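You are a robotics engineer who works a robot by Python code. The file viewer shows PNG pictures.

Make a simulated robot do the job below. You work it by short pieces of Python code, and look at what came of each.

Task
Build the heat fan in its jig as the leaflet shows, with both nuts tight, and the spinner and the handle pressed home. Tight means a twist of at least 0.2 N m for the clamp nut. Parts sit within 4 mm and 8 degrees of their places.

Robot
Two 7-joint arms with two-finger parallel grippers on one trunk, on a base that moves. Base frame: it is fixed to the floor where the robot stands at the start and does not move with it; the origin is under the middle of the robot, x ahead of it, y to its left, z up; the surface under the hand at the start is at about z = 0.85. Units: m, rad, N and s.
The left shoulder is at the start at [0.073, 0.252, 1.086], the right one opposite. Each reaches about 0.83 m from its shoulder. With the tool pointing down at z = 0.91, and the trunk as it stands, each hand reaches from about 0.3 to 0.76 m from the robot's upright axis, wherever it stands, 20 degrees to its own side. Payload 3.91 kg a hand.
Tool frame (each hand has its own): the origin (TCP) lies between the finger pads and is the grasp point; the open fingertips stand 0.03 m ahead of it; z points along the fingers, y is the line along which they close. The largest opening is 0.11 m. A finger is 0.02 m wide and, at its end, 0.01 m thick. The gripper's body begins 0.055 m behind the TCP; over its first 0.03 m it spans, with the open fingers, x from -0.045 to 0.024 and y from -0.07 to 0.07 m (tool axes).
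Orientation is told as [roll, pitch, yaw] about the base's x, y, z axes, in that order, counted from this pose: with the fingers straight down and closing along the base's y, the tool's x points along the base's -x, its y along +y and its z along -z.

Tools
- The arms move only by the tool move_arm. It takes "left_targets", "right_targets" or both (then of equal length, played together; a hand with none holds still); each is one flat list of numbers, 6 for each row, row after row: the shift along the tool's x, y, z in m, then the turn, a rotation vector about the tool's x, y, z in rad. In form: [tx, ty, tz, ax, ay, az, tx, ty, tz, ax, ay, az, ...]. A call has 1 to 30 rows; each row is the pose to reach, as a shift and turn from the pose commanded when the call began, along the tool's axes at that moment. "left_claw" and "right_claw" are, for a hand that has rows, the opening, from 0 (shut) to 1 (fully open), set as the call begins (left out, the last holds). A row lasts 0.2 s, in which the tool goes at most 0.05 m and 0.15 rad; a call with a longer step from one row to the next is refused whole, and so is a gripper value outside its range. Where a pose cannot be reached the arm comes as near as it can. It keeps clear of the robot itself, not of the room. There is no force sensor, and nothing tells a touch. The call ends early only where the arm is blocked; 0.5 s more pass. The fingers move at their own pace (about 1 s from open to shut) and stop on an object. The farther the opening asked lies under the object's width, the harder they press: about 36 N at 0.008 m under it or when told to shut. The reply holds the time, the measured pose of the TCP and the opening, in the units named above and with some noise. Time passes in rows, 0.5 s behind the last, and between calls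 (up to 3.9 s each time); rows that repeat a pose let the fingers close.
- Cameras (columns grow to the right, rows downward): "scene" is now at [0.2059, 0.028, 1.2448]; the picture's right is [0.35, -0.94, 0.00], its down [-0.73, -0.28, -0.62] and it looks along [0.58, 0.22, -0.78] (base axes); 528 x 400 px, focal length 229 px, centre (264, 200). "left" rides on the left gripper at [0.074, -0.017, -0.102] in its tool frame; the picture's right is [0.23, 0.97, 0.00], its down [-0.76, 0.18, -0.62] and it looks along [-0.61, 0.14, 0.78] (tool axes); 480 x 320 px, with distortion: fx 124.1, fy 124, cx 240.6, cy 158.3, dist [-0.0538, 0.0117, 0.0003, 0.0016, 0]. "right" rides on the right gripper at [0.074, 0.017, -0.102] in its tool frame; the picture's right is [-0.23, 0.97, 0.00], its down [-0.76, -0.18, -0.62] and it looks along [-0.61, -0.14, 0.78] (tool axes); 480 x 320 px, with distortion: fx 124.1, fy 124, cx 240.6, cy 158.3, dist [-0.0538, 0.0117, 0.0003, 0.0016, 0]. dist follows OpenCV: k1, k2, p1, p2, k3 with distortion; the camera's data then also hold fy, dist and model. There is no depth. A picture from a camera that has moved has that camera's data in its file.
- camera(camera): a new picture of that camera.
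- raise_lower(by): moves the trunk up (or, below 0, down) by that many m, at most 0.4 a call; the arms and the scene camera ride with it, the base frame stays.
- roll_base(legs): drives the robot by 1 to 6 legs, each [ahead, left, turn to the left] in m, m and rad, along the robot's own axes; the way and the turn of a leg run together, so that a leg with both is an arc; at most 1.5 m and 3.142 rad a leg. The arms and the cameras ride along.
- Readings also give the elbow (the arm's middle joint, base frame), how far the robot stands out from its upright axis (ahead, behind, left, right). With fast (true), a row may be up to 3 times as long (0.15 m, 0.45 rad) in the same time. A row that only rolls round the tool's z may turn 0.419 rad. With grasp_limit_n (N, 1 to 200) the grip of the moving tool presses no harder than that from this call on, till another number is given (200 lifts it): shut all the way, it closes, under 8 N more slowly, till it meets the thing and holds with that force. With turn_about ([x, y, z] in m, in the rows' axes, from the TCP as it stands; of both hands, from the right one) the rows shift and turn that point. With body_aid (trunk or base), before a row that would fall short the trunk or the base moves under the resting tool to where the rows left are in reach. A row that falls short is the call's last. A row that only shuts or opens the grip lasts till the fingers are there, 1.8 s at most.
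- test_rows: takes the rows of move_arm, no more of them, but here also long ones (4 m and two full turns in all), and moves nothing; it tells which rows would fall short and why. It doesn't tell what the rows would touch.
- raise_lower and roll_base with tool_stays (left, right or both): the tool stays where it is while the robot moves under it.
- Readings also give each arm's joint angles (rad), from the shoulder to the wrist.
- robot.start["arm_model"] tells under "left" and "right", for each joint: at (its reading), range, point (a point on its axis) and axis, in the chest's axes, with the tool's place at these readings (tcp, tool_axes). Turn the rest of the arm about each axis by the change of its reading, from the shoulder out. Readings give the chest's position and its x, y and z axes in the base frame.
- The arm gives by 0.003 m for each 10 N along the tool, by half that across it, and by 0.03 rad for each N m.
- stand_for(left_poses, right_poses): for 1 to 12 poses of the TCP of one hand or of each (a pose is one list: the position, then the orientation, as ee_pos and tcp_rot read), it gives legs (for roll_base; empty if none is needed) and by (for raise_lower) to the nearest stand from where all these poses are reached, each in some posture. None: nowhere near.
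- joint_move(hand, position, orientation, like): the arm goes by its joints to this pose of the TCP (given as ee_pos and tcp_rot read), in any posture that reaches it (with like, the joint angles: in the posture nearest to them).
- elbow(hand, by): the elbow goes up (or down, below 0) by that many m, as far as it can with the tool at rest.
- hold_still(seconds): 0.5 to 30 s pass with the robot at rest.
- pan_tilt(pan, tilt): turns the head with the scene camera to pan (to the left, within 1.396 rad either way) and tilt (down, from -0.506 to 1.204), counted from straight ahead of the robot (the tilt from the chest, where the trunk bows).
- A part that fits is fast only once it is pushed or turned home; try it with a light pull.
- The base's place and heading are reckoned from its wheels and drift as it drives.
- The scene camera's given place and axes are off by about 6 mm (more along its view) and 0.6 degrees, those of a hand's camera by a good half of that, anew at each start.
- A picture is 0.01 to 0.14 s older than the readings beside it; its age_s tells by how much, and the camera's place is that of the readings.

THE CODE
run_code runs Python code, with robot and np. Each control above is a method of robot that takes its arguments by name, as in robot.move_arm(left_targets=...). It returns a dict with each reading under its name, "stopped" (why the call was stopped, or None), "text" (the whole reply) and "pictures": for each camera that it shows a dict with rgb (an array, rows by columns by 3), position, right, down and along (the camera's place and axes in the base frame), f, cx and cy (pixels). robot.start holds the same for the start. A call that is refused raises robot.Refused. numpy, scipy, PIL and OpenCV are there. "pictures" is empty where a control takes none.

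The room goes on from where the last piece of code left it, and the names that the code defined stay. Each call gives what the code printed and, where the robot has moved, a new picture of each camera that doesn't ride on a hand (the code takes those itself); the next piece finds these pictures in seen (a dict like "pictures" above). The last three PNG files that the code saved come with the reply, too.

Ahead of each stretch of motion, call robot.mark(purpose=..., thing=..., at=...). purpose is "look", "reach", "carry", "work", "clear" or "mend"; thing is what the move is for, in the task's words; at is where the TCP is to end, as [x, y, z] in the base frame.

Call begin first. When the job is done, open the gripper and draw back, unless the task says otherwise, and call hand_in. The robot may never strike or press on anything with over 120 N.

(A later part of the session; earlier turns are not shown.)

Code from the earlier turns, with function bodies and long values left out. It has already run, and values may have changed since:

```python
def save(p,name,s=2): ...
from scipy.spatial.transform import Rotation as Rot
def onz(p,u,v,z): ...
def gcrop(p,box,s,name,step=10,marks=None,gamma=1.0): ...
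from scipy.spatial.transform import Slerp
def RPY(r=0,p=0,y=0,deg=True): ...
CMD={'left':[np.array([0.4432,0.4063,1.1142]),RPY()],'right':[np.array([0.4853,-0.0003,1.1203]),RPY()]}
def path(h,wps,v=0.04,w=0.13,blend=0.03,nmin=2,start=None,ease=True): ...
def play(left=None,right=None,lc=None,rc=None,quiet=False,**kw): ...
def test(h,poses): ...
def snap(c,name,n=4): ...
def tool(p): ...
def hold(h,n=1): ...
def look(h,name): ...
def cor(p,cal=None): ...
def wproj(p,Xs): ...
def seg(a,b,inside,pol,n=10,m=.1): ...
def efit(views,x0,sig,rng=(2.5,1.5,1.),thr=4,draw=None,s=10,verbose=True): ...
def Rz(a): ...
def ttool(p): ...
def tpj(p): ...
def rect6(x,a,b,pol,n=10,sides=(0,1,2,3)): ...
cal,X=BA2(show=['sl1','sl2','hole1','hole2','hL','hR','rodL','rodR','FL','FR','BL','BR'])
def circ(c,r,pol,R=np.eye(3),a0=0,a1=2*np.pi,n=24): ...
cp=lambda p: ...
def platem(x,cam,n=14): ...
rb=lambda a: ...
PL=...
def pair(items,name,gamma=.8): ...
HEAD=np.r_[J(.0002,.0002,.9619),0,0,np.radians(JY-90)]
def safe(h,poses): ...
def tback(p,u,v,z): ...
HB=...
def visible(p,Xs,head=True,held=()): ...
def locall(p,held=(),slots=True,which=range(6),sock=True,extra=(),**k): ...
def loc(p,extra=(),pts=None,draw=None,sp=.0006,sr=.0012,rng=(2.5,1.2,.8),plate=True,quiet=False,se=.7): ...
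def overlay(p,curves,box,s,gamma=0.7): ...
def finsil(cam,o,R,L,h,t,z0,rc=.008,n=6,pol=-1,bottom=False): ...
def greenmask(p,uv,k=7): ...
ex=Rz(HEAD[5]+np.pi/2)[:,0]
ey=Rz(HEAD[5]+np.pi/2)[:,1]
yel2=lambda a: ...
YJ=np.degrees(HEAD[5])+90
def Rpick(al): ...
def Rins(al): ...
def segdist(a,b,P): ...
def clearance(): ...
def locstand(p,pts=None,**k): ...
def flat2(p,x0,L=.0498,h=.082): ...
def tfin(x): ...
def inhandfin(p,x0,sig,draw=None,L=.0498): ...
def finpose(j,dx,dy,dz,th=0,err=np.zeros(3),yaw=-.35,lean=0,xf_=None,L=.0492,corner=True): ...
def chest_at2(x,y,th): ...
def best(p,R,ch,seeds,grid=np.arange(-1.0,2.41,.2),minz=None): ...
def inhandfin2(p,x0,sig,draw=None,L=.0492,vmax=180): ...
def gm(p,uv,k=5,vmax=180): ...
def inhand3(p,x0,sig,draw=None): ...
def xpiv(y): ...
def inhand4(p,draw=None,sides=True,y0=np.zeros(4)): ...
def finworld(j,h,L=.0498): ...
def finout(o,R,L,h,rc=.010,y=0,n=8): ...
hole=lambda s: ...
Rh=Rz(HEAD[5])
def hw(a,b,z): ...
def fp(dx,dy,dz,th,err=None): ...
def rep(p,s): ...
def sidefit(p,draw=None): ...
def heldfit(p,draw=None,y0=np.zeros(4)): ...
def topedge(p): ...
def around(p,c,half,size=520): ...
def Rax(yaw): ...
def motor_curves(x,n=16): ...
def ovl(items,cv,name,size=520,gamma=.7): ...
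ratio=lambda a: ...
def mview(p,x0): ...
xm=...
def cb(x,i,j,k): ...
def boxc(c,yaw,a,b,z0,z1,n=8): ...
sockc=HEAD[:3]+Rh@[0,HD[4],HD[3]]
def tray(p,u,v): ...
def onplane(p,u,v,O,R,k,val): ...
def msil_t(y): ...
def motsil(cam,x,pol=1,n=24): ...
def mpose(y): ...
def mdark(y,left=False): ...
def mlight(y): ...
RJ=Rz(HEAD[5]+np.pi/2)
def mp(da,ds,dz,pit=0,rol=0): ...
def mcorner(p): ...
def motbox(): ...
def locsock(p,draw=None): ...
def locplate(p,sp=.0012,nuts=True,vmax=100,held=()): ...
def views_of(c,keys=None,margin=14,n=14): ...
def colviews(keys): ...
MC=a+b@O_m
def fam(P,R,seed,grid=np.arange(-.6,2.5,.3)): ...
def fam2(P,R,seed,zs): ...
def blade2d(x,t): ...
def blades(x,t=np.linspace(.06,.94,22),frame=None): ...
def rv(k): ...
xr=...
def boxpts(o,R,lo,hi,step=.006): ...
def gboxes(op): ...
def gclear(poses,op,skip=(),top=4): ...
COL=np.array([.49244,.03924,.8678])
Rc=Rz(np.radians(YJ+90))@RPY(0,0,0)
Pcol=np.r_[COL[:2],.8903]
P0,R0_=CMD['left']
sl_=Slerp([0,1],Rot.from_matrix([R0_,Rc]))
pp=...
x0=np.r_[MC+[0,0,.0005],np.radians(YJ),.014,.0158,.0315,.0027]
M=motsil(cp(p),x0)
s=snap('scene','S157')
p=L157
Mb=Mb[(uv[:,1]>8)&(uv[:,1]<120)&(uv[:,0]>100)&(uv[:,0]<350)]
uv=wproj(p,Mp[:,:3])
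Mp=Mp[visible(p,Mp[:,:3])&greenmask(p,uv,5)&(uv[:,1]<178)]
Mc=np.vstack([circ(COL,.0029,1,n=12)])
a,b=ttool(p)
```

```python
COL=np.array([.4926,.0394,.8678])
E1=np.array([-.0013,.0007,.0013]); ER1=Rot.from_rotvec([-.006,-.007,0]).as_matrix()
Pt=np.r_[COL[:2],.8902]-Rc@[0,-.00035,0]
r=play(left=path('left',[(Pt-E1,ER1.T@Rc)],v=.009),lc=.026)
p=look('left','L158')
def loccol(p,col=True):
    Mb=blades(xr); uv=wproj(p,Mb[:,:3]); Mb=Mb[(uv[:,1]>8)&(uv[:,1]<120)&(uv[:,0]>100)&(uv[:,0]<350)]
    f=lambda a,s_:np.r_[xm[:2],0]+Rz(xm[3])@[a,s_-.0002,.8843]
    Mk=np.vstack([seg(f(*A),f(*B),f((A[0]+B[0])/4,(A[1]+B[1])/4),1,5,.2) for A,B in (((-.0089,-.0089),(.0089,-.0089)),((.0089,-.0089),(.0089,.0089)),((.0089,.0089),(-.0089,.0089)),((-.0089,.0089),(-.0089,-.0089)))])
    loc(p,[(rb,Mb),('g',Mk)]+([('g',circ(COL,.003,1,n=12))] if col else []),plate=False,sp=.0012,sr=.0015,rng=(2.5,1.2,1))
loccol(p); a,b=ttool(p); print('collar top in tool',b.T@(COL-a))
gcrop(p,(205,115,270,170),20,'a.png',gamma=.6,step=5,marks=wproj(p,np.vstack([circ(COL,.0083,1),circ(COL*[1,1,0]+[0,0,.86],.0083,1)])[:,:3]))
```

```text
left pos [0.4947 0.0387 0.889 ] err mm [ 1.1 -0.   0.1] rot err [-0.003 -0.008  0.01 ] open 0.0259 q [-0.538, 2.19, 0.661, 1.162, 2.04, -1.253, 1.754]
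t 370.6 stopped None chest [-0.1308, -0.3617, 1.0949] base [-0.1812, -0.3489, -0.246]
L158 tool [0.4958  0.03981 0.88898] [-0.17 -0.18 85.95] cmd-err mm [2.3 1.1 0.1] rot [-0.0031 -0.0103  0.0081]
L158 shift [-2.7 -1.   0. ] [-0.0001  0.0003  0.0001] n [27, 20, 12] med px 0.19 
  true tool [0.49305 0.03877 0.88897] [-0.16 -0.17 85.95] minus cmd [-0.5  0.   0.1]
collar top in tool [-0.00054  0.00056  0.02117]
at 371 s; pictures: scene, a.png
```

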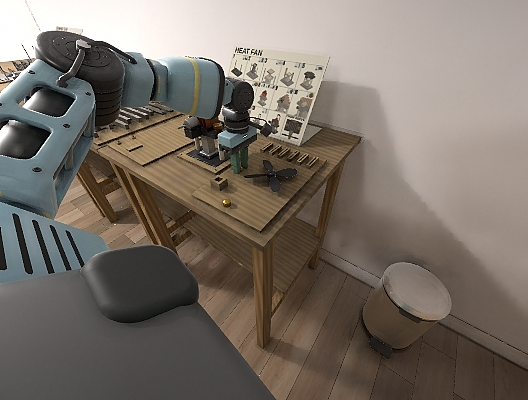

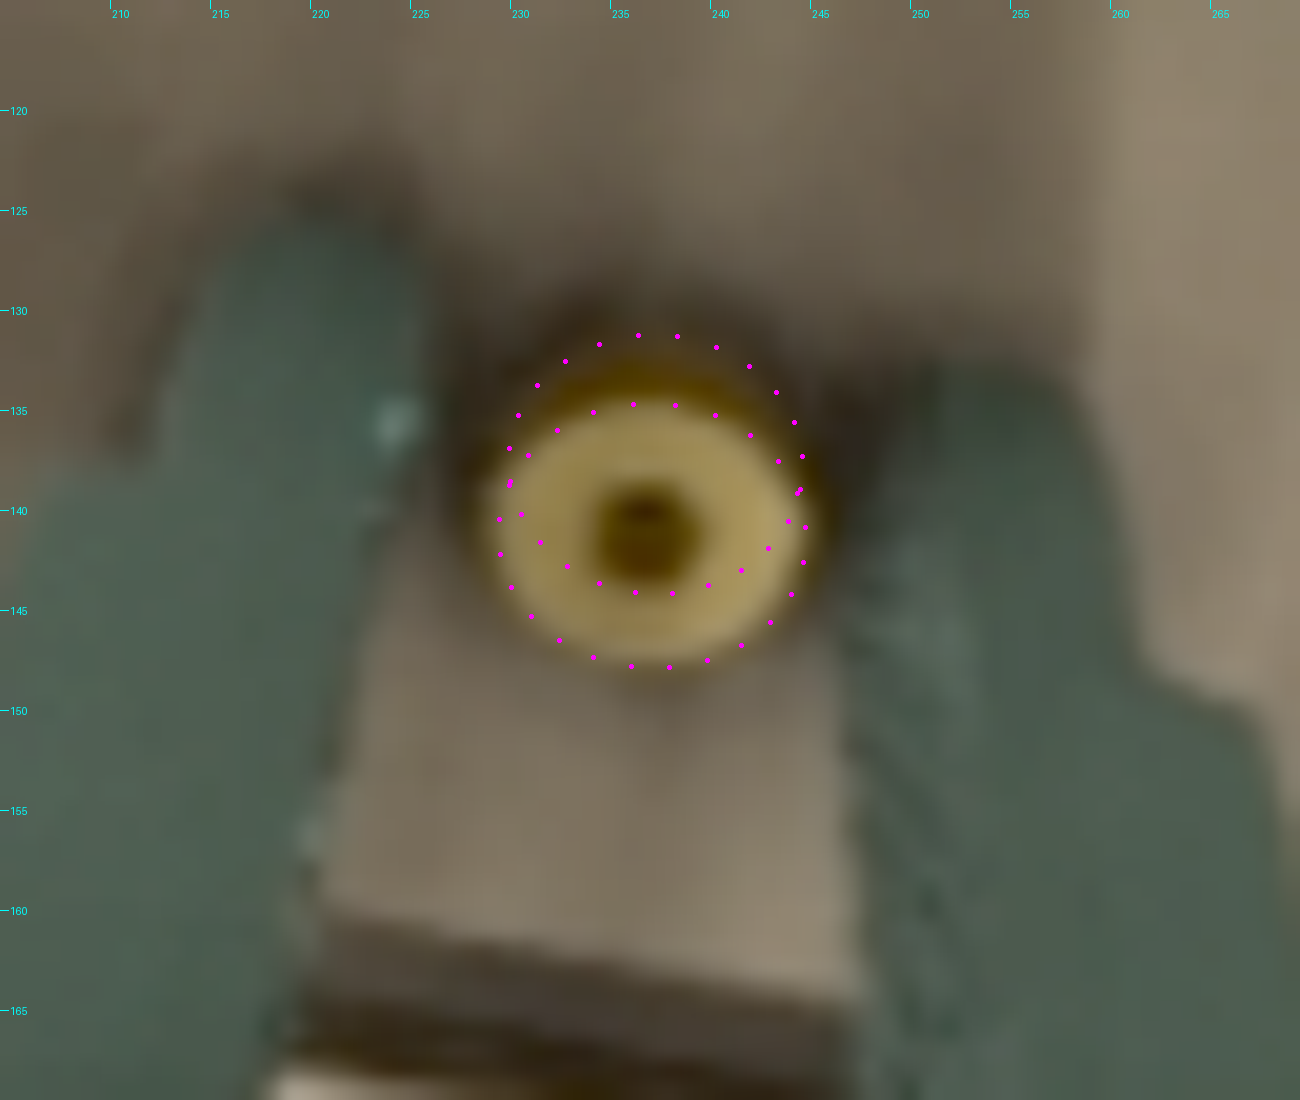

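```python
r=play(left=[(CMD['left'][0]+[-.0004,.0003,.0004],CMD['left'][1])],lc=0,grasp_limit_n=18)
r=play(left=hold('left'),quiet=True) if r['left_opening']>.019 else r
p=look('left','L159'); loccol(p,col=False)
robot.mark(purpose='carry',thing='collar',at=[float(v) for v in MC-ex*.045])
r=play(left=path('left',[(CMD['left'][0]+[0,0,.02],None)],v=.01))
p=look('left','L160')
pair([(L159,(218,120,258,160),19),(p,(218,120,258,160),19)],'a.png',gamma=.6)
```

```text
left pos [0.4948 0.0391 0.8914] err mm [1.6 0.1 2.1] rot err [-0.003 -0.006  0.01 ] open 0.0151 q [-0.536, 2.19, 0.661, 1.161, 2.042, -1.258, 1.751]
t 371.5 stopped None chest [-0.1306, -0.3617, 1.0949] base [-0.1812, -0.3489, -0.246]
L159 tool [0.49545 0.03919 0.88983] [-0.   -0.1  85.98] cmd-err mm [2.3 0.2 0.5] rot [-0.0042 -0.0072  0.0087]
L159 shift [-2.4 -0.3 -0.2] [-0.0001  0.0003 -0.    ] n [25, 20] med px 0.16 
  true tool [0.49303 0.03886 0.88963] [ 0.01 -0.1  85.98] minus cmd [-0.1 -0.2  0.3]
left pos [0.495  0.039  0.9108] err mm [ 1.8 -0.   1.5] rot err [-0.005 -0.006  0.01 ] open 0.0151 q [-0.497, 2.19, 0.661, 1.161, 2.044, -1.297, 1.751]
t 372.6 stopped None chest [-0.1307, -0.3618, 1.0949] base [-0.1812, -0.3489, -0.246]
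L160 tool [0.49439 0.04112 0.91008] [ 0.04 -0.05 85.96] cmd-err mm [1.2 2.1 0.8] rot [-0.005  -0.0064  0.0084]
at 373 s; pictures: scene, a.png
```

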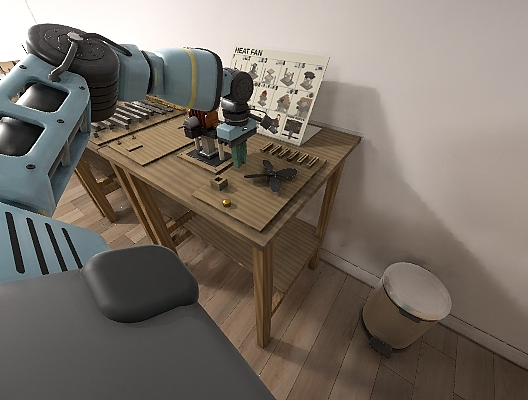

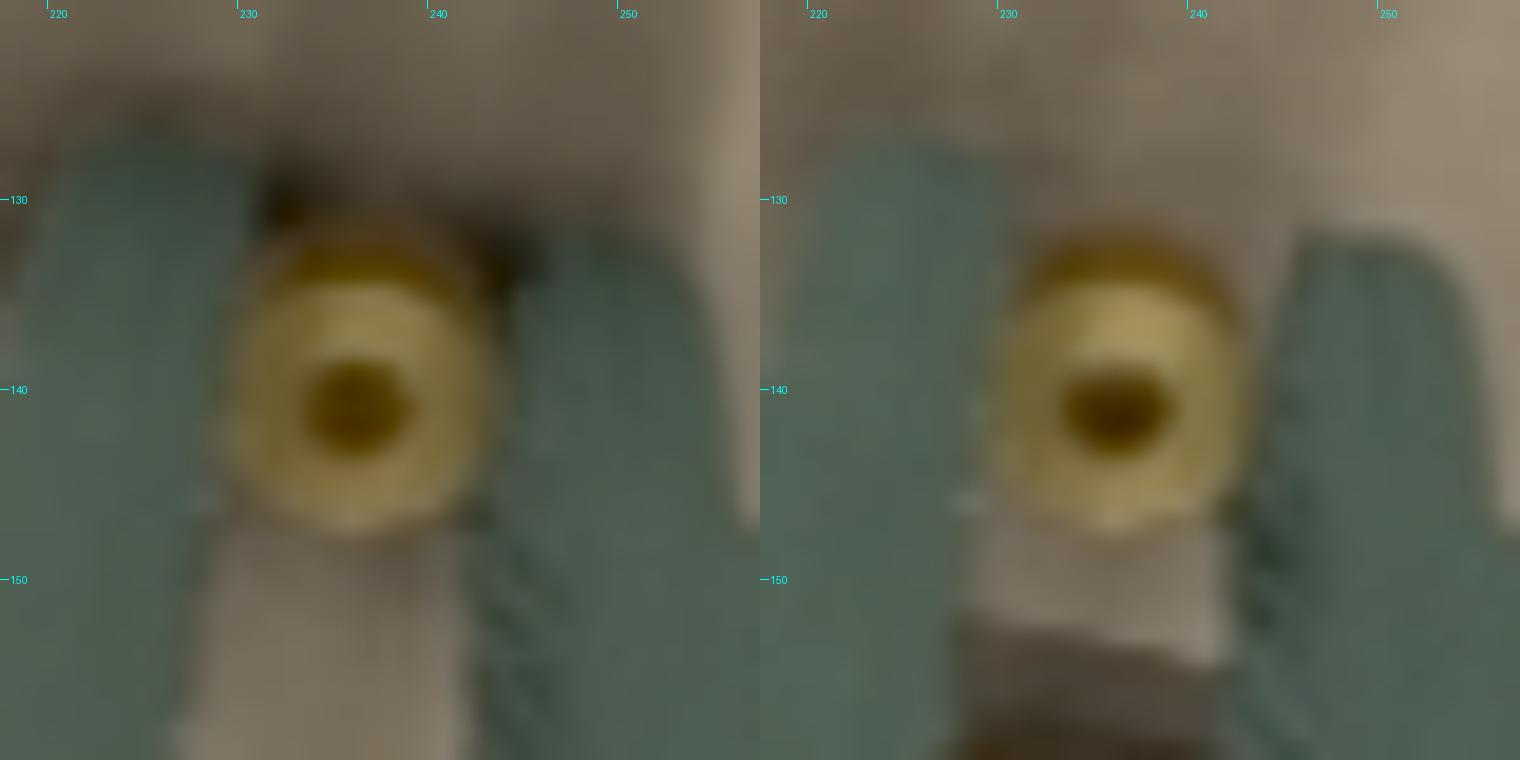

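```python
def colin(p,z=.0218,x0=(-.0003,-.0003)):
    return efit([(p,'g',lambda x:circ(np.r_[x[:2],z],x[2],1,n=16),tpj(p))],[*x0,.003],[.002,.002,.001],rng=(1.5,1,1),thr=2)
for p in (L158,L159,L160): colin(p,z=.0212 if p is L158 else .0218)
for p in (L159,L160): efit([(p,yel2,lambda x:np.vstack([circ(np.r_[x[:2],.0218],x[2],-1,a0=a0,a1=a0+1.6,n=9) for a0 in (-.8,np.pi-.8)]),tpj(p))],[0,-.0003,.008],[.002,.0003,.001],rng=(1.5,1,1),thr=2)
TIP=sockc+RJ@[-.0483,-.0009,.0165]; print(TIP)
RH=RJ@RPY(0,-90,0)
P0,R0_=CMD['left']; sl_=Slerp([0,1],Rot.from_matrix([R0_,RH])); Phv=TIP-ex*(.0296+.010)
pp=path('left',[((.478,.04,.97),sl_(.08).as_matrix()),((.39,.09,1.0),sl_(.55).as_matrix()),(Phv-ex*.025,RH),(Phv,RH)],v=.03,w=.125,blend=.025)
print(len(pp)); test('left',pp); gclear(pp,.016,top=8)
```

```text
fit [-0.0004   0.00023  0.00318] sd [0.00011 0.00011 0.00008] n [16] rms px 0.11
fit [-0.0005  -0.00036  0.00309] sd [0.00011 0.00011 0.00008] n [16] rms px 0.11
fit [-0.00062 -0.00029  0.00304] sd [0.00011 0.0001  0.00007] n [16] rms px 0.07
fit [-0.00058 -0.00036  0.008  ] sd [0.00009 0.00014 0.00008] n [18] rms px 0.12
fit [-0.00064 -0.00055  0.00788] sd [0.00009 0.00016 0.00008] n [18] rms px 0.19
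[0.42014 0.18872 0.98909]
20
every row is in reach
[(('shaft', 'f+'), np.float64(12.9), 19), (('shaft', 'f-'), np.float64(13.3), 19), (('table', 'cam'), np.float64(29.1), 18), (('fins', 'body'), np.float64(30.9), 0), (('table', 'f+'), np.float64(33.1), 0), (('table', 'f-'), np.float64(33.6), 0), (('head', 'body'), np.float64(36.0), 0), (('rotor', 'f+'), np.float64(38.6), 0)]
at 373 s; pictures: scene
```

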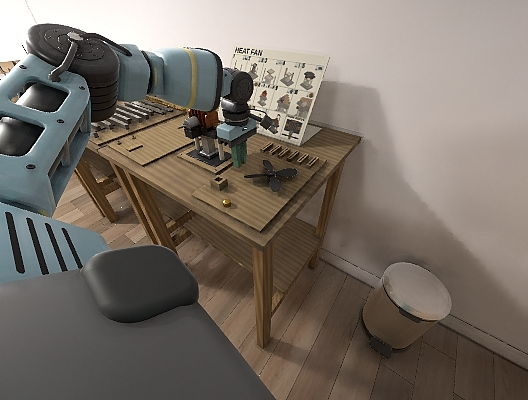

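```python
CT_=np.array([-.00055,-.00035,.0296])
r=play(left=pp); clearance()
p=look('left','L161'); save(p,'a.png',3); s=snap('scene','S161'); gcrop(s,(130,80,250,180),10,'b.png',gamma=.8)
```

```text
left pos [0.3807 0.19   0.9884] err mm [ 0.  -1.8 -0.7] rot err [-0.005 -0.005  0.013] open 0.0151 q [-0.525, 0.96, 1.065, 1.934, 1.187, -0.021, 0.098]
t 377.3 stopped None chest [-0.1298, -0.3609, 1.093] base [-0.1812, -0.3489, -0.246]
elbow [-0.117  0.195  0.988] wrist [0.191 0.203 0.988] forearm axis to fins 0.304
L161 tool [0.38053 0.19052 0.9893 ] [-129.2   -89.66  125.48] cmd-err mm [-0.1 -1.3  0.2] rot [-0.0048 -0.0034  0.0142]
at 377 s; pictures: scene, a.png, b.png
```

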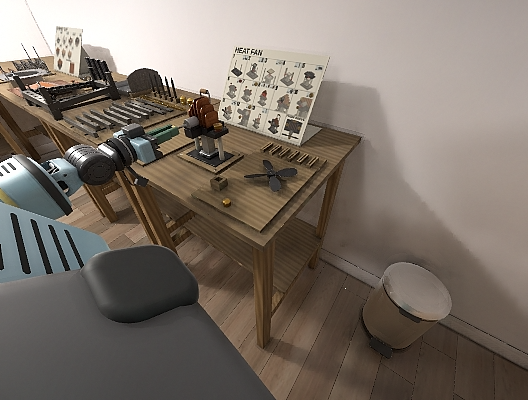

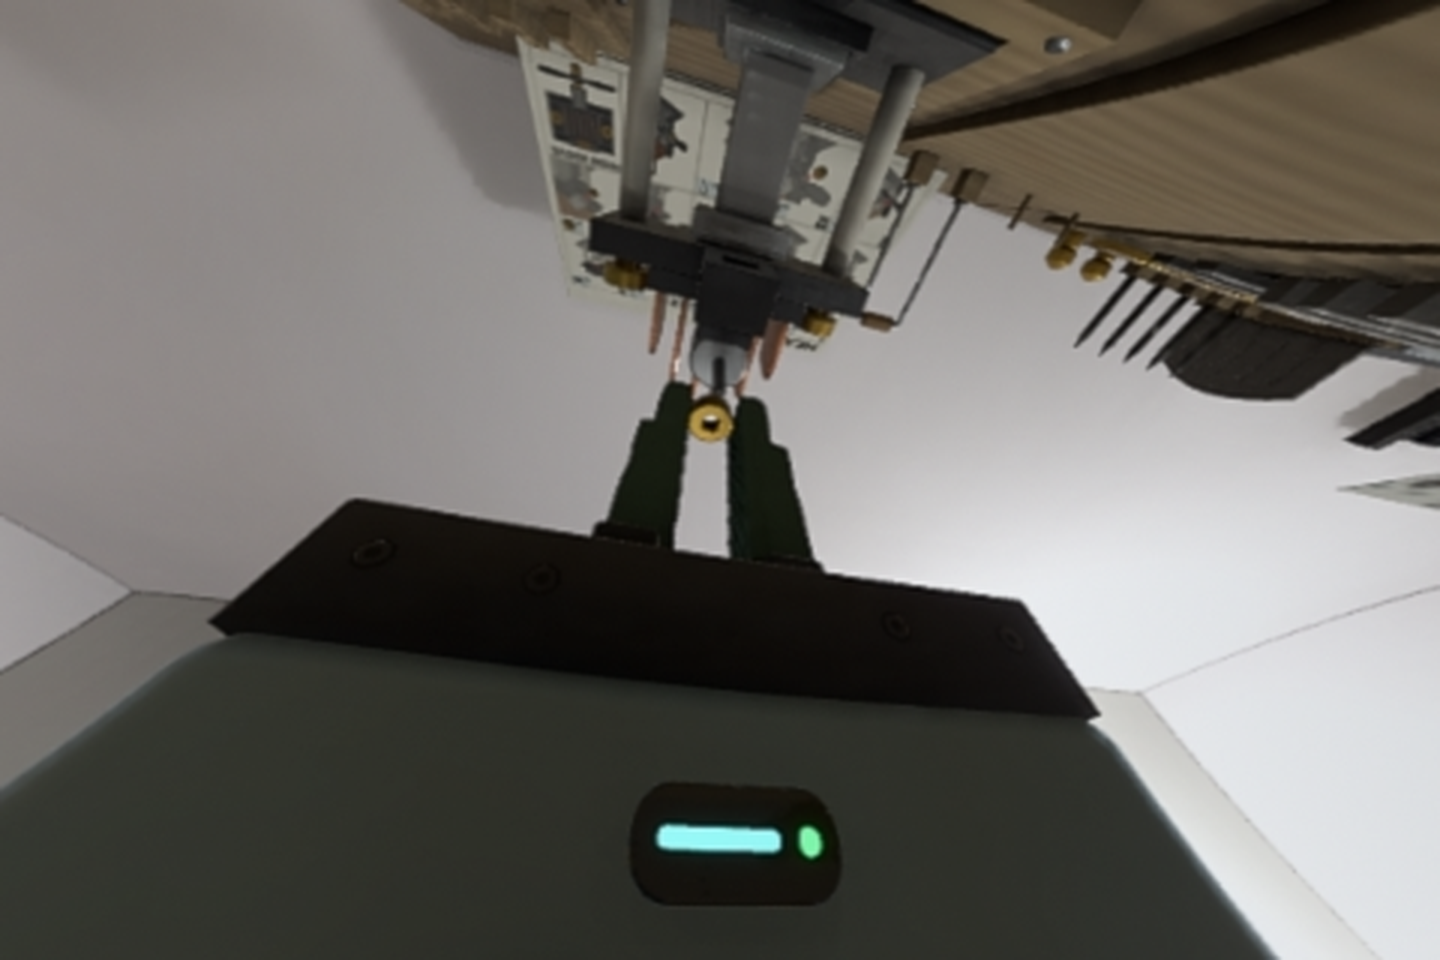

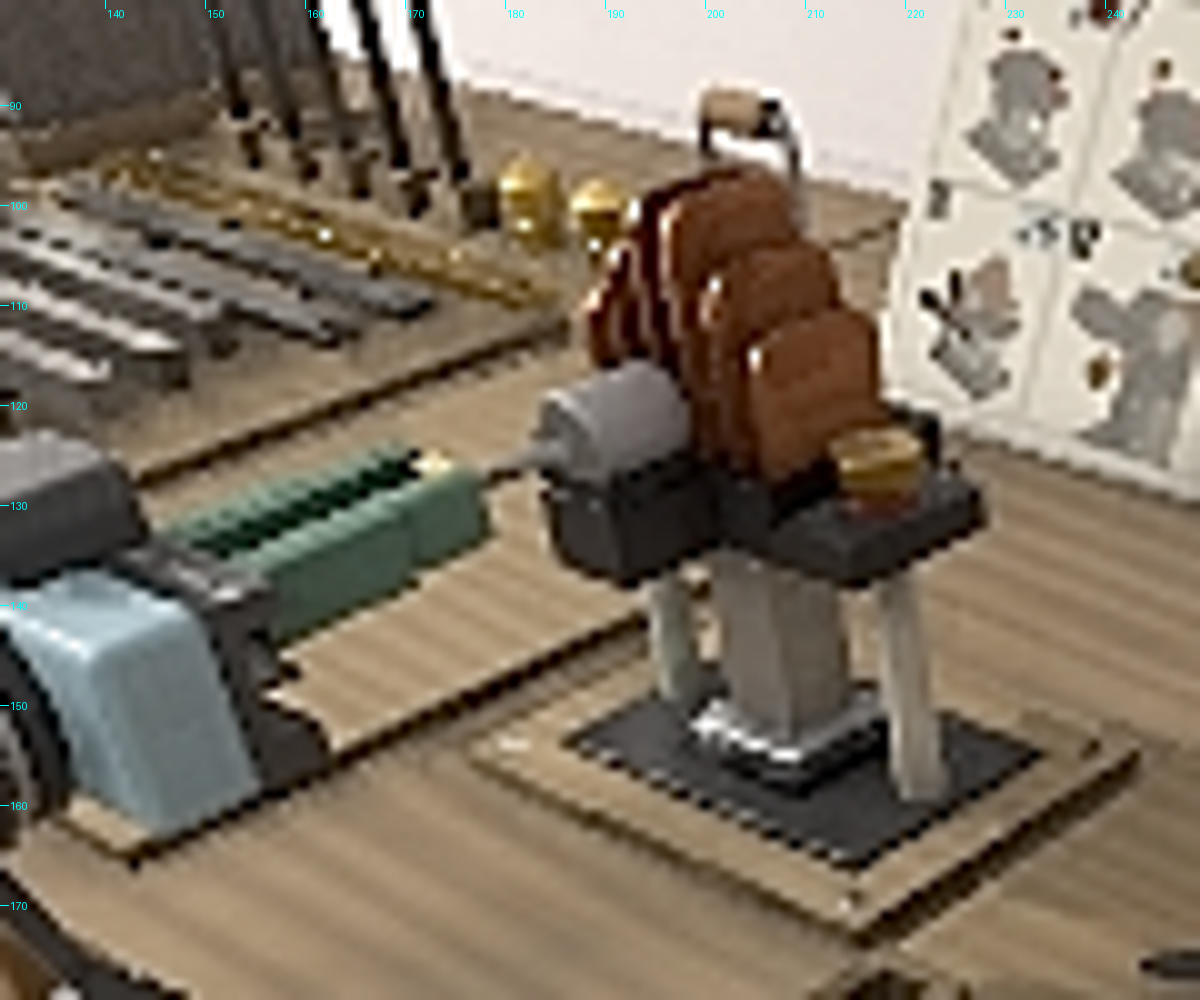

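```python
p=L161
MCw=TIP+ex*.0478+ey*.0004
def headcurves(n=14):
    out=[]
    for lo,hi in HB[:3]:
        out.append(boxc(HEAD[:3]+Rh@[(lo[0]+hi[0])/2,(lo[1]+hi[1])/2,0],HEAD[5],(hi[0]-lo[0])/2,(hi[1]-lo[1])/2,HEAD[2]+lo[2],HEAD[2]+hi[2],n))
    return out
xmw=np.r_[MCw,np.radians(YJ+.4),.014,.0158,.032,.0027]
cv=motor_curves(xmw)[1:]+headcurves()
overlay(p,cv,(190,60,295,150),14,gamma=.5).save('a.png')
gcrop(p,(222,103,258,151),28,'b.png',gamma=.6,step=2)
Mp=platem(PL,cp(p),24)
gcrop(p,(190,0,380,90),8,'c.png',gamma=.6,marks=wproj(p,np.vstack([Mp[:,:3],[X['FL'],X['hR'],X['hL']]])))
```

```text
at 377 s; pictures: a.png, b.png, c.png
```

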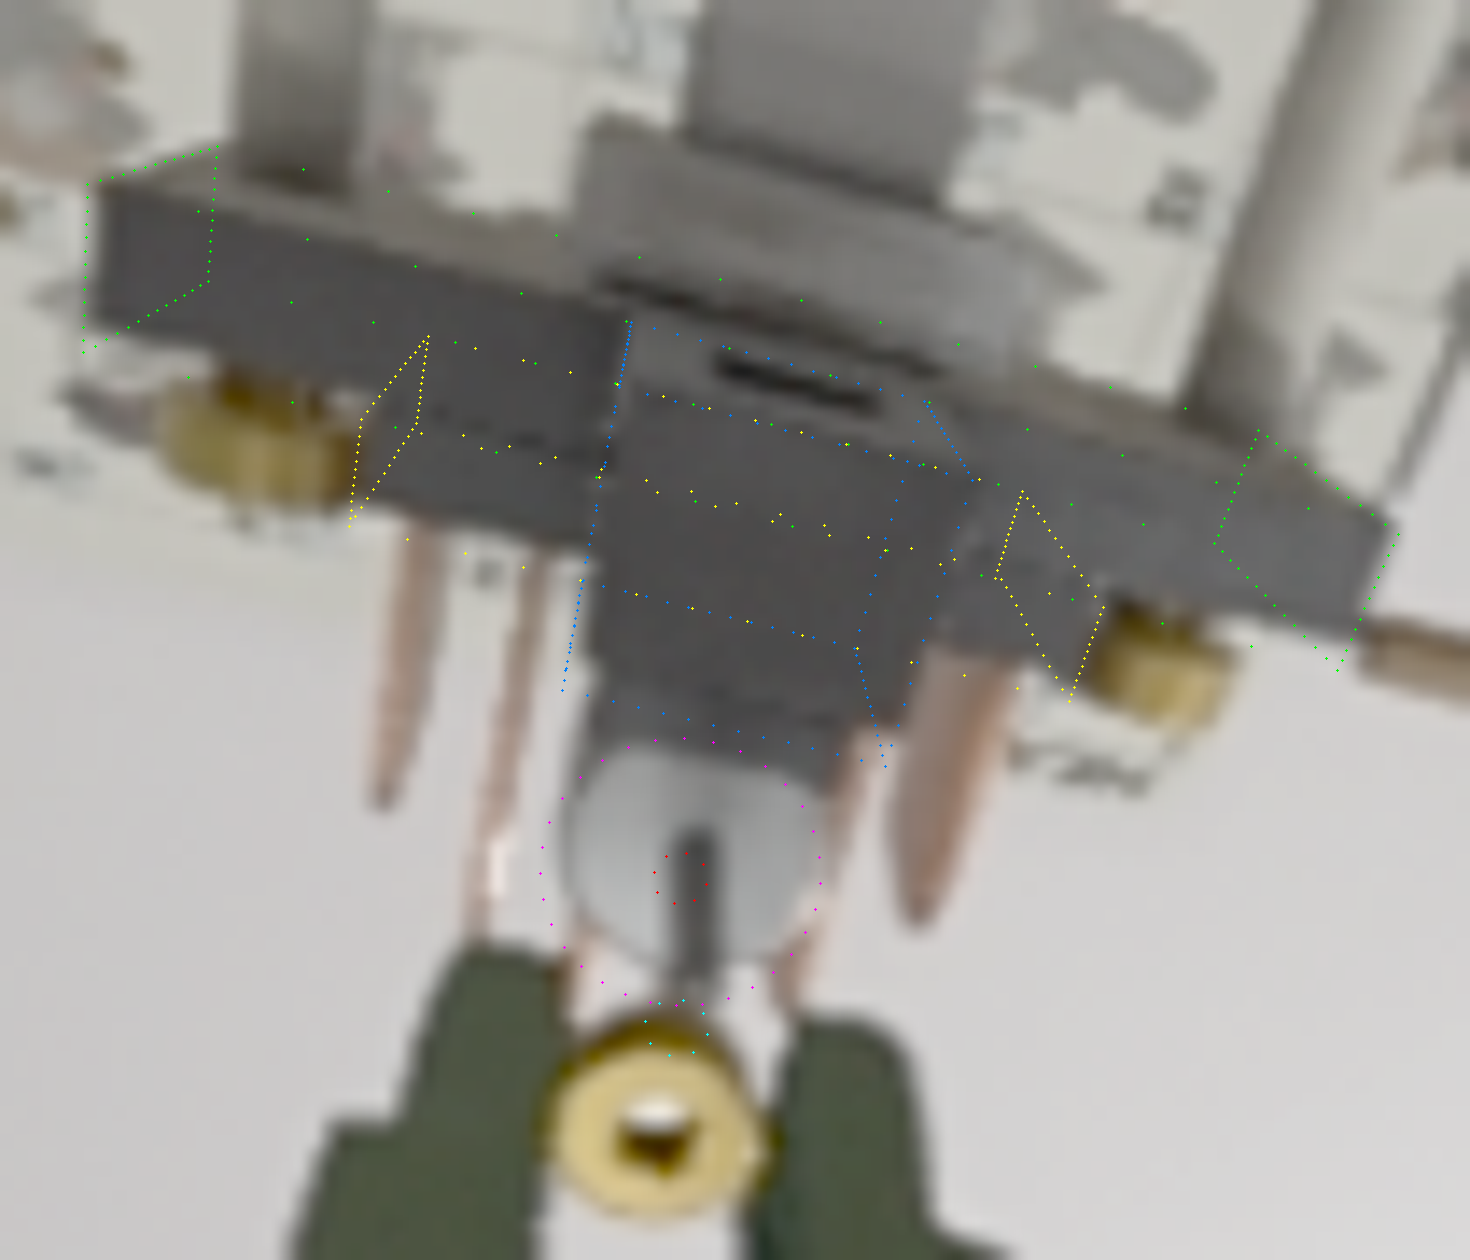

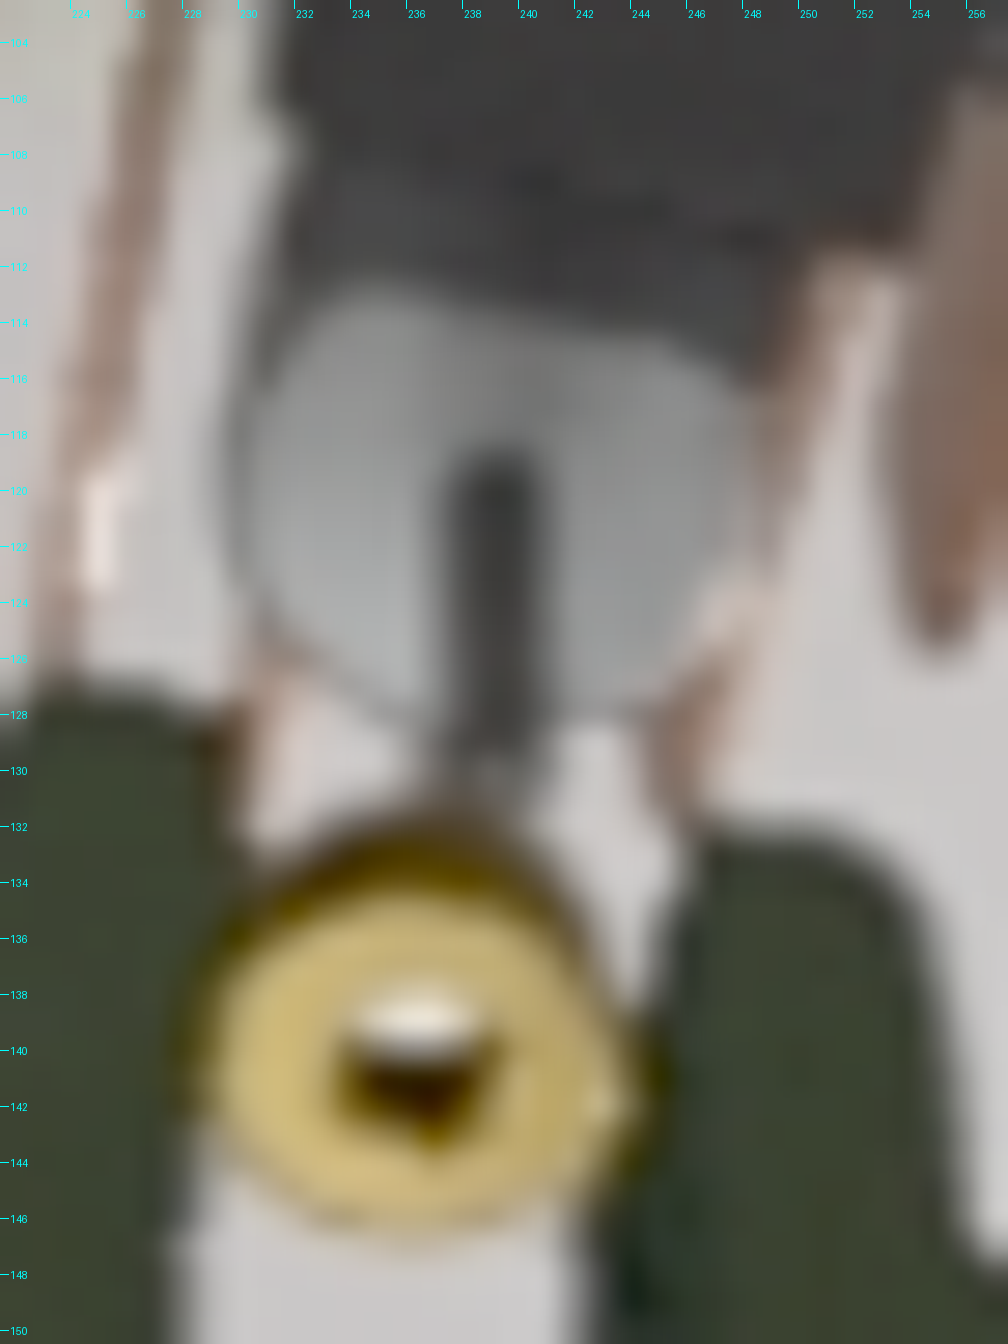

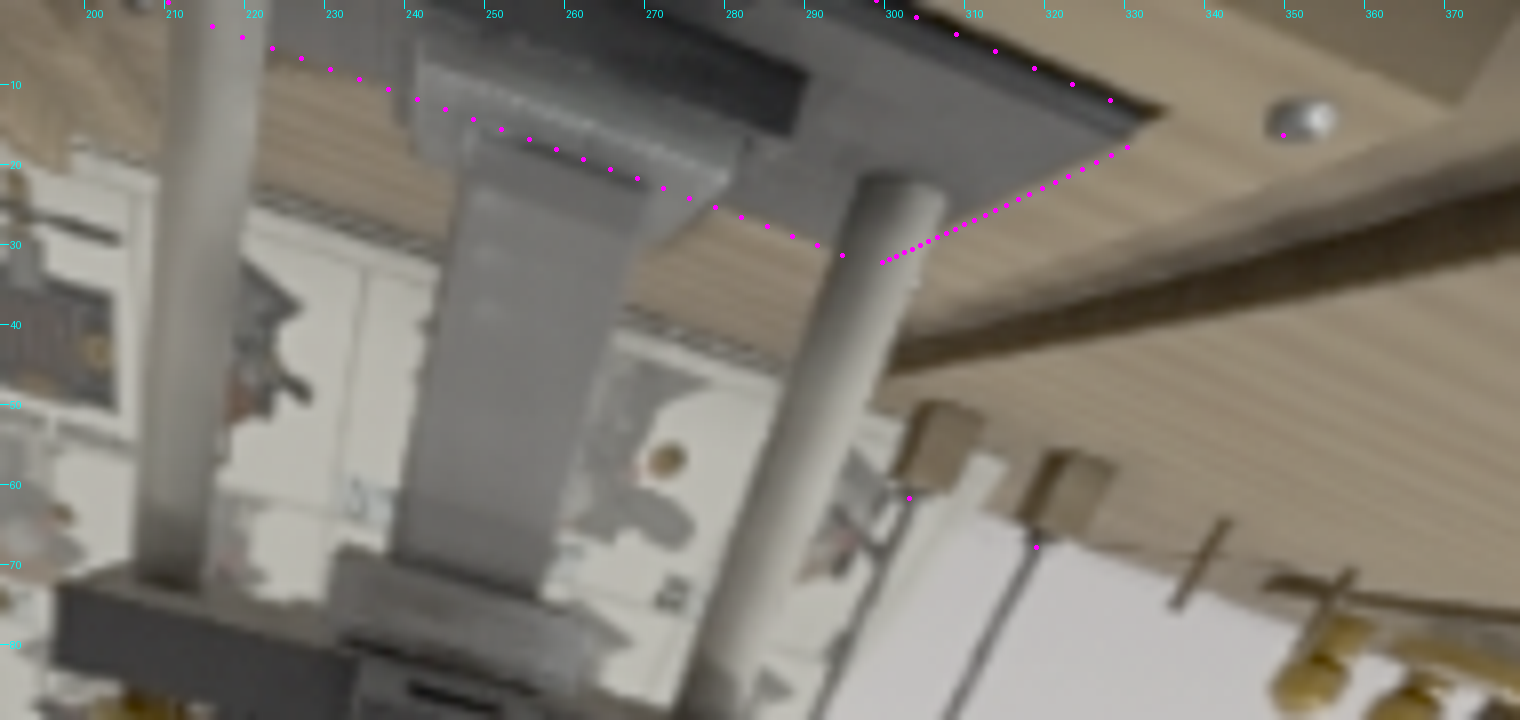

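```python
sq=lambda a:np.clip(a.mean(2)/255,0,1)**2.2*255
def headfront():
    E=[seg(hw(a0,-.029,0),hw(a1,-.029,0),hw((a0+a1)/2,-.029,-.004),1,4) for a0,a1 in ((-.069,-.063),(.063,.069))]
    E+=[seg(hw(s_*.0695,-.029,-.013),hw(s_*.0695,-.029,-.002),hw(s_*.066,-.029,-.007),1,5) for s_ in (-1,1)]
    M=np.vstack(E); t=M[:,3:6]-M[:,:3]; t/=np.linalg.norm(t,axis=1)[:,None]; v=M[:,6:9]-M[:,:3]; v-=t*(v*t).sum(1)[:,None]; M[:,6:9]=M[:,:3]+v; return M
def finfront(p):
    out=[]
    for j,h in ((0,.05),(5,.05)):
        o,R,L,h=finworld(j,h); out.append(finsil(cp(p),o,R,.05,h,.003,.02,rc=.011,n=6)[:6])
    return np.vstack(out)
p=L161
Mp=platem(PL,cp(p),24); uv=wproj(p,Mp[:,:3]); Mp=Mp[visible(p,Mp[:,:3])&(uv[:,1]>3)&(uv[:,0]>280)&~((uv[:,0]>288)&(uv[:,0]<308)&(uv[:,1]>18))]
X['root']=MCw-ex*.0158
loc(p,[(rb,Mp),(sq,headfront())],pts={'FL':(352,14.3),'hR':(303.2,61.0),'hL':(319.0,66.8)},plate=False,sp=.002,sr=.0015,rng=(3,1.5,1))
cv=motor_curves(xmw)[1:]+[headfront()[:,:3]]+headcurves()[2:]+[finout(*finworld(j,h)) for j,h in ((0,.05),(5,.05))]
overlay(p,cv,(190,60,295,150),14,gamma=.5).save('a.png')
img=sq(p['rgb'].astype(float))
for v in range(116,134): print(v,' '.join('%3d'%k for k in img[v,233:245]))
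efit([(p,yel2,lambda x:circ(np.r_[x[:2],.0218],x[2],-1,a0=-1.9,a1=1.9,n=15),tpj(p))],[0,-.0003,.008],[.002,.001,.001],rng=(1.5,1,1),thr=2)
efit([(p,rb,lambda x:circ(np.r_[x[:2],.0218],x[2],-1,n=24),tpj(p))],[0,-.0003,.008],[.002,.001,.001],rng=(1.5,1,1),thr=2)
efit([(L160,rb,lambda x:circ(np.r_[x[:2],.0218],x[2],-1,n=24),tpj(p))],[0,-.0003,.008],[.002,.001,.001],rng=(1.5,1,1),thr=2)
pair([(L160,(224,126,250,152),28),(p,(224,126,250,152),28)],'b.png',gamma=.7)
```

```text
L161 shift [ 0.3 -1.   1.4] [-0.0004 -0.0006  0.0024] n [18, 17] med px 0.31 [[-0.3, 0.0], [0.4, 0.1], [0.3, 0.4]]
  true tool [0.38076 0.18981 0.99072] [-131.55  -89.62  127.98] minus cmd [ 0.1 -2.   1.6]
116  30  32  32  29  23  19  17  14  14  17  20  22
117  34  35  34  30  24  20  17  14  14  17  21  24
118  36  37  35  31  24  18  13  12  15  21  24  27
119  40  40  38  35  25   9   3   4  12  24  27  29
120  45  45  42  39  18   4   1   1   9  26  29  31
121  49  49  47  44  17   3   1   1   8  27  32  33
122  53  53  51  48  19   3   1   1   8  29  34  35
123  58  57  57  54  22   4   1   1   9  32  37  36
124  62  62  62  59  25   4   1   1  10  34  39  37
125  59  65  66  63  27   5   1   2  10  33  41  39
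126  41  60  67  66  28   6   2   2  11  35  43  42
127  56  48  55  61  28   6   1   2  10  32  44  46
128  95  75  46  36  20   5   1   2   8  30  40  26
129 108 105  89  43  12   3   2   3  16  69  97  46
130 109 107  94  44  12   4   7   7  21  75 104  61
131  84  59  40  18   6   4   6  11  36  88 104  72
132  24   8   4   2   1   1   3  12  47  98 109  92
133   2   0   0   0   0   1   1   4  18  65 105 111
fit [-0.00073 -0.00023  0.00777] sd [0.00018 0.0001  0.00011] n [15] rms px 0.22
fit [ 0.00019 -0.00057  0.00714] sd [0.0001  0.00012 0.00008] n [23] rms px 0.38
fit [-0.00066 -0.00058  0.00785] sd [0.0001  0.0001  0.00007] n [24] rms px 0.27
at 377 s; pictures: a.png, b.png
```

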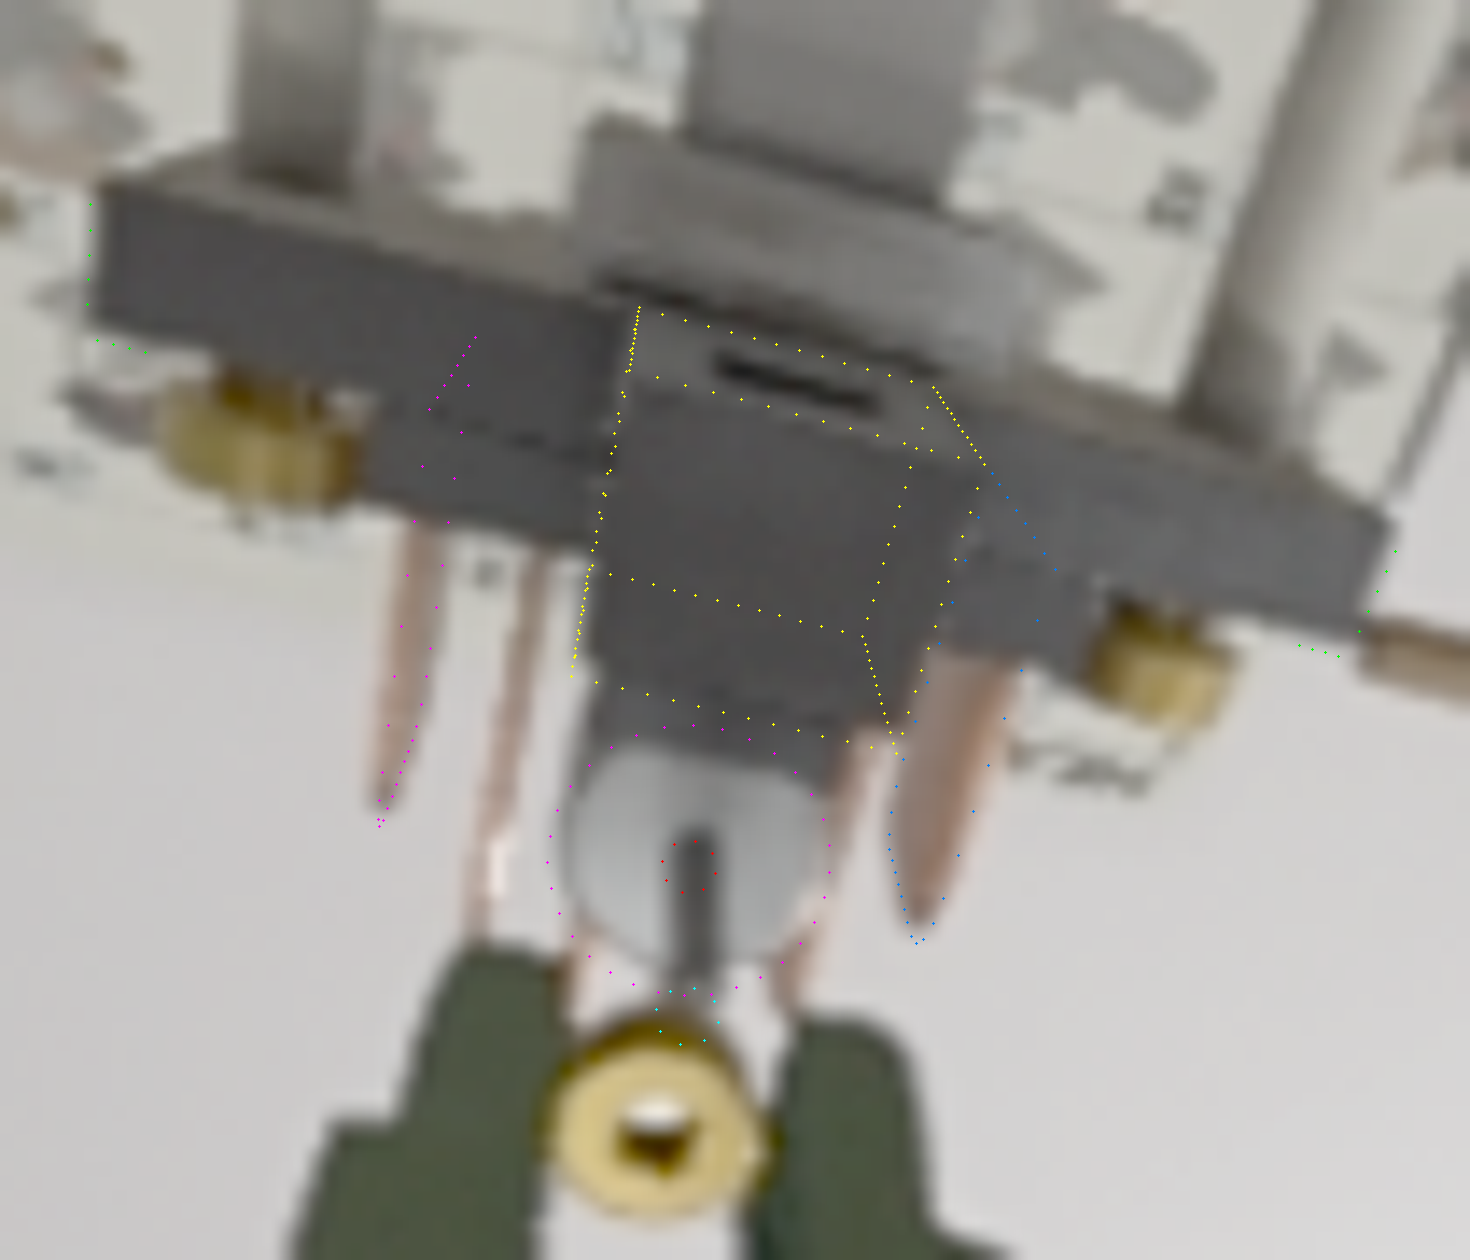

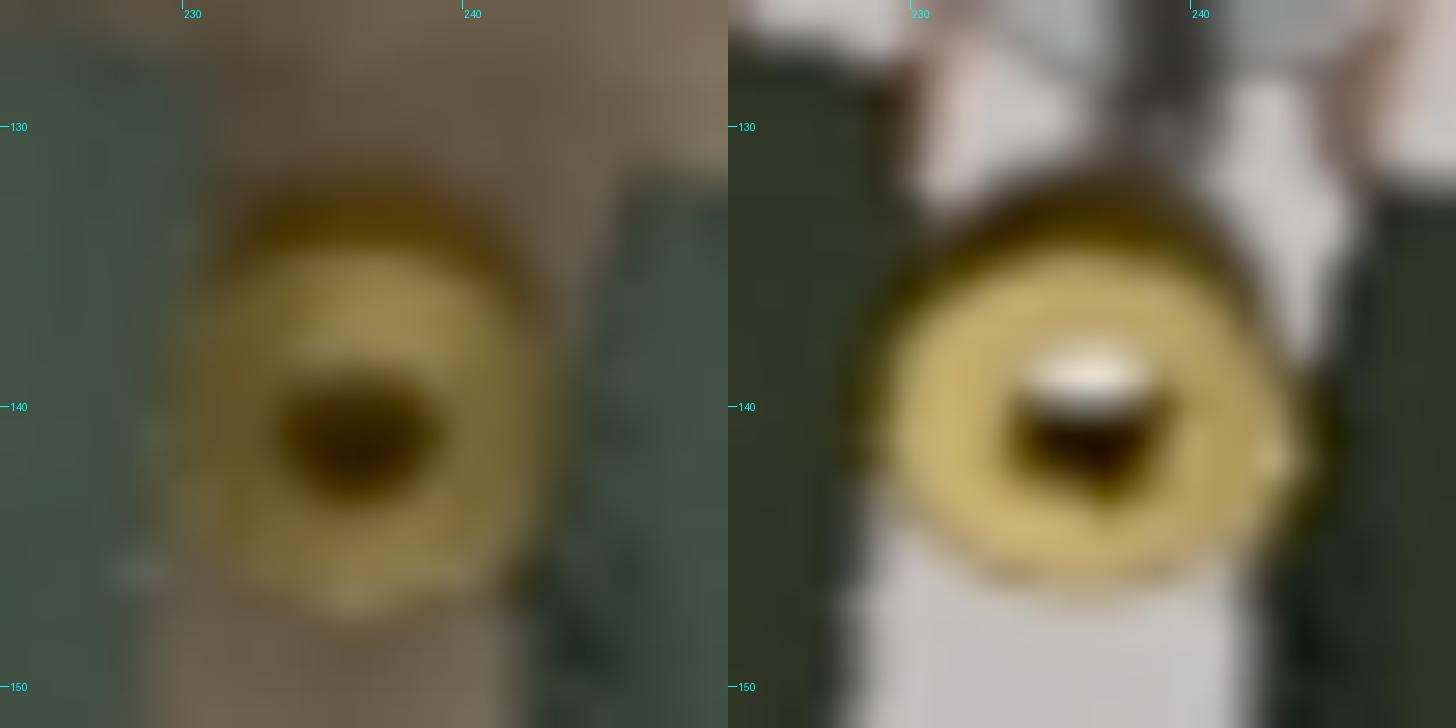

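```python
for z in (.071,.072,.073): print('root',z,tback(p,239.25,120.1,z)*1e3)
for z in (.039,.040,.041): print('tip',z,tback(p,238.8,131.2,z)*1e3)
a,b=tool(p); print('axis in tool',b.T@ex, 'model tip in tool (given pose)',b.T@(TIP-a)*1e3)
a,b=ttool(p); print('axis in tool',b.T@ex, 'model tip in tool (loc)',b.T@(TIP-a)*1e3)
s=S161; locall(s,slots=False,sp=.002)
a,b=tool(p); Rt=b
fin_=[a+b@np.array([x_,y_,z_]) for y_ in (-.0075-.0105,) for x_ in (-.01,.01) for z_ in np.linspace(-.0,.0295,8)]
col_=circ(np.array([-.00055,-.00035,.0296]),.008,0)[:,:3]@b.T+a; col2=circ(np.array([-.00055,-.00035,.0218]),.008,0)[:,:3]@b.T+a
overlay(s,[fin_,col_,col2]+motor_curves(xmw),(160,110,205,142),32,gamma=.7).save('a.png')
```

```text
root 0.071 [ 4.12888  1.40806 71.     ]
root 0.072 [ 3.74297  1.48773 72.     ]
root 0.073 [ 3.35706  1.56741 73.     ]
tip 0.039 [ 3.15905  1.37529 39.     ]
tip 0.04 [ 2.67345  1.4738  40.     ]
tip 0.041 [ 2.18785  1.57231 41.     ]
axis in tool [ 0.00377 -0.01414  0.99989] model tip in tool (given pose) [ 0.35373  0.76778 39.6388 ]
axis in tool [ 0.00444 -0.01657  0.99985] model tip in tool (loc) [ 1.79948  1.37105 39.36977]
S161 shift [ 0.7 -0.4  0.2] [ 0.0001 -0.0001 -0.0002] n [66] med px 0.08
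at 377 s; pictures: a.png
```

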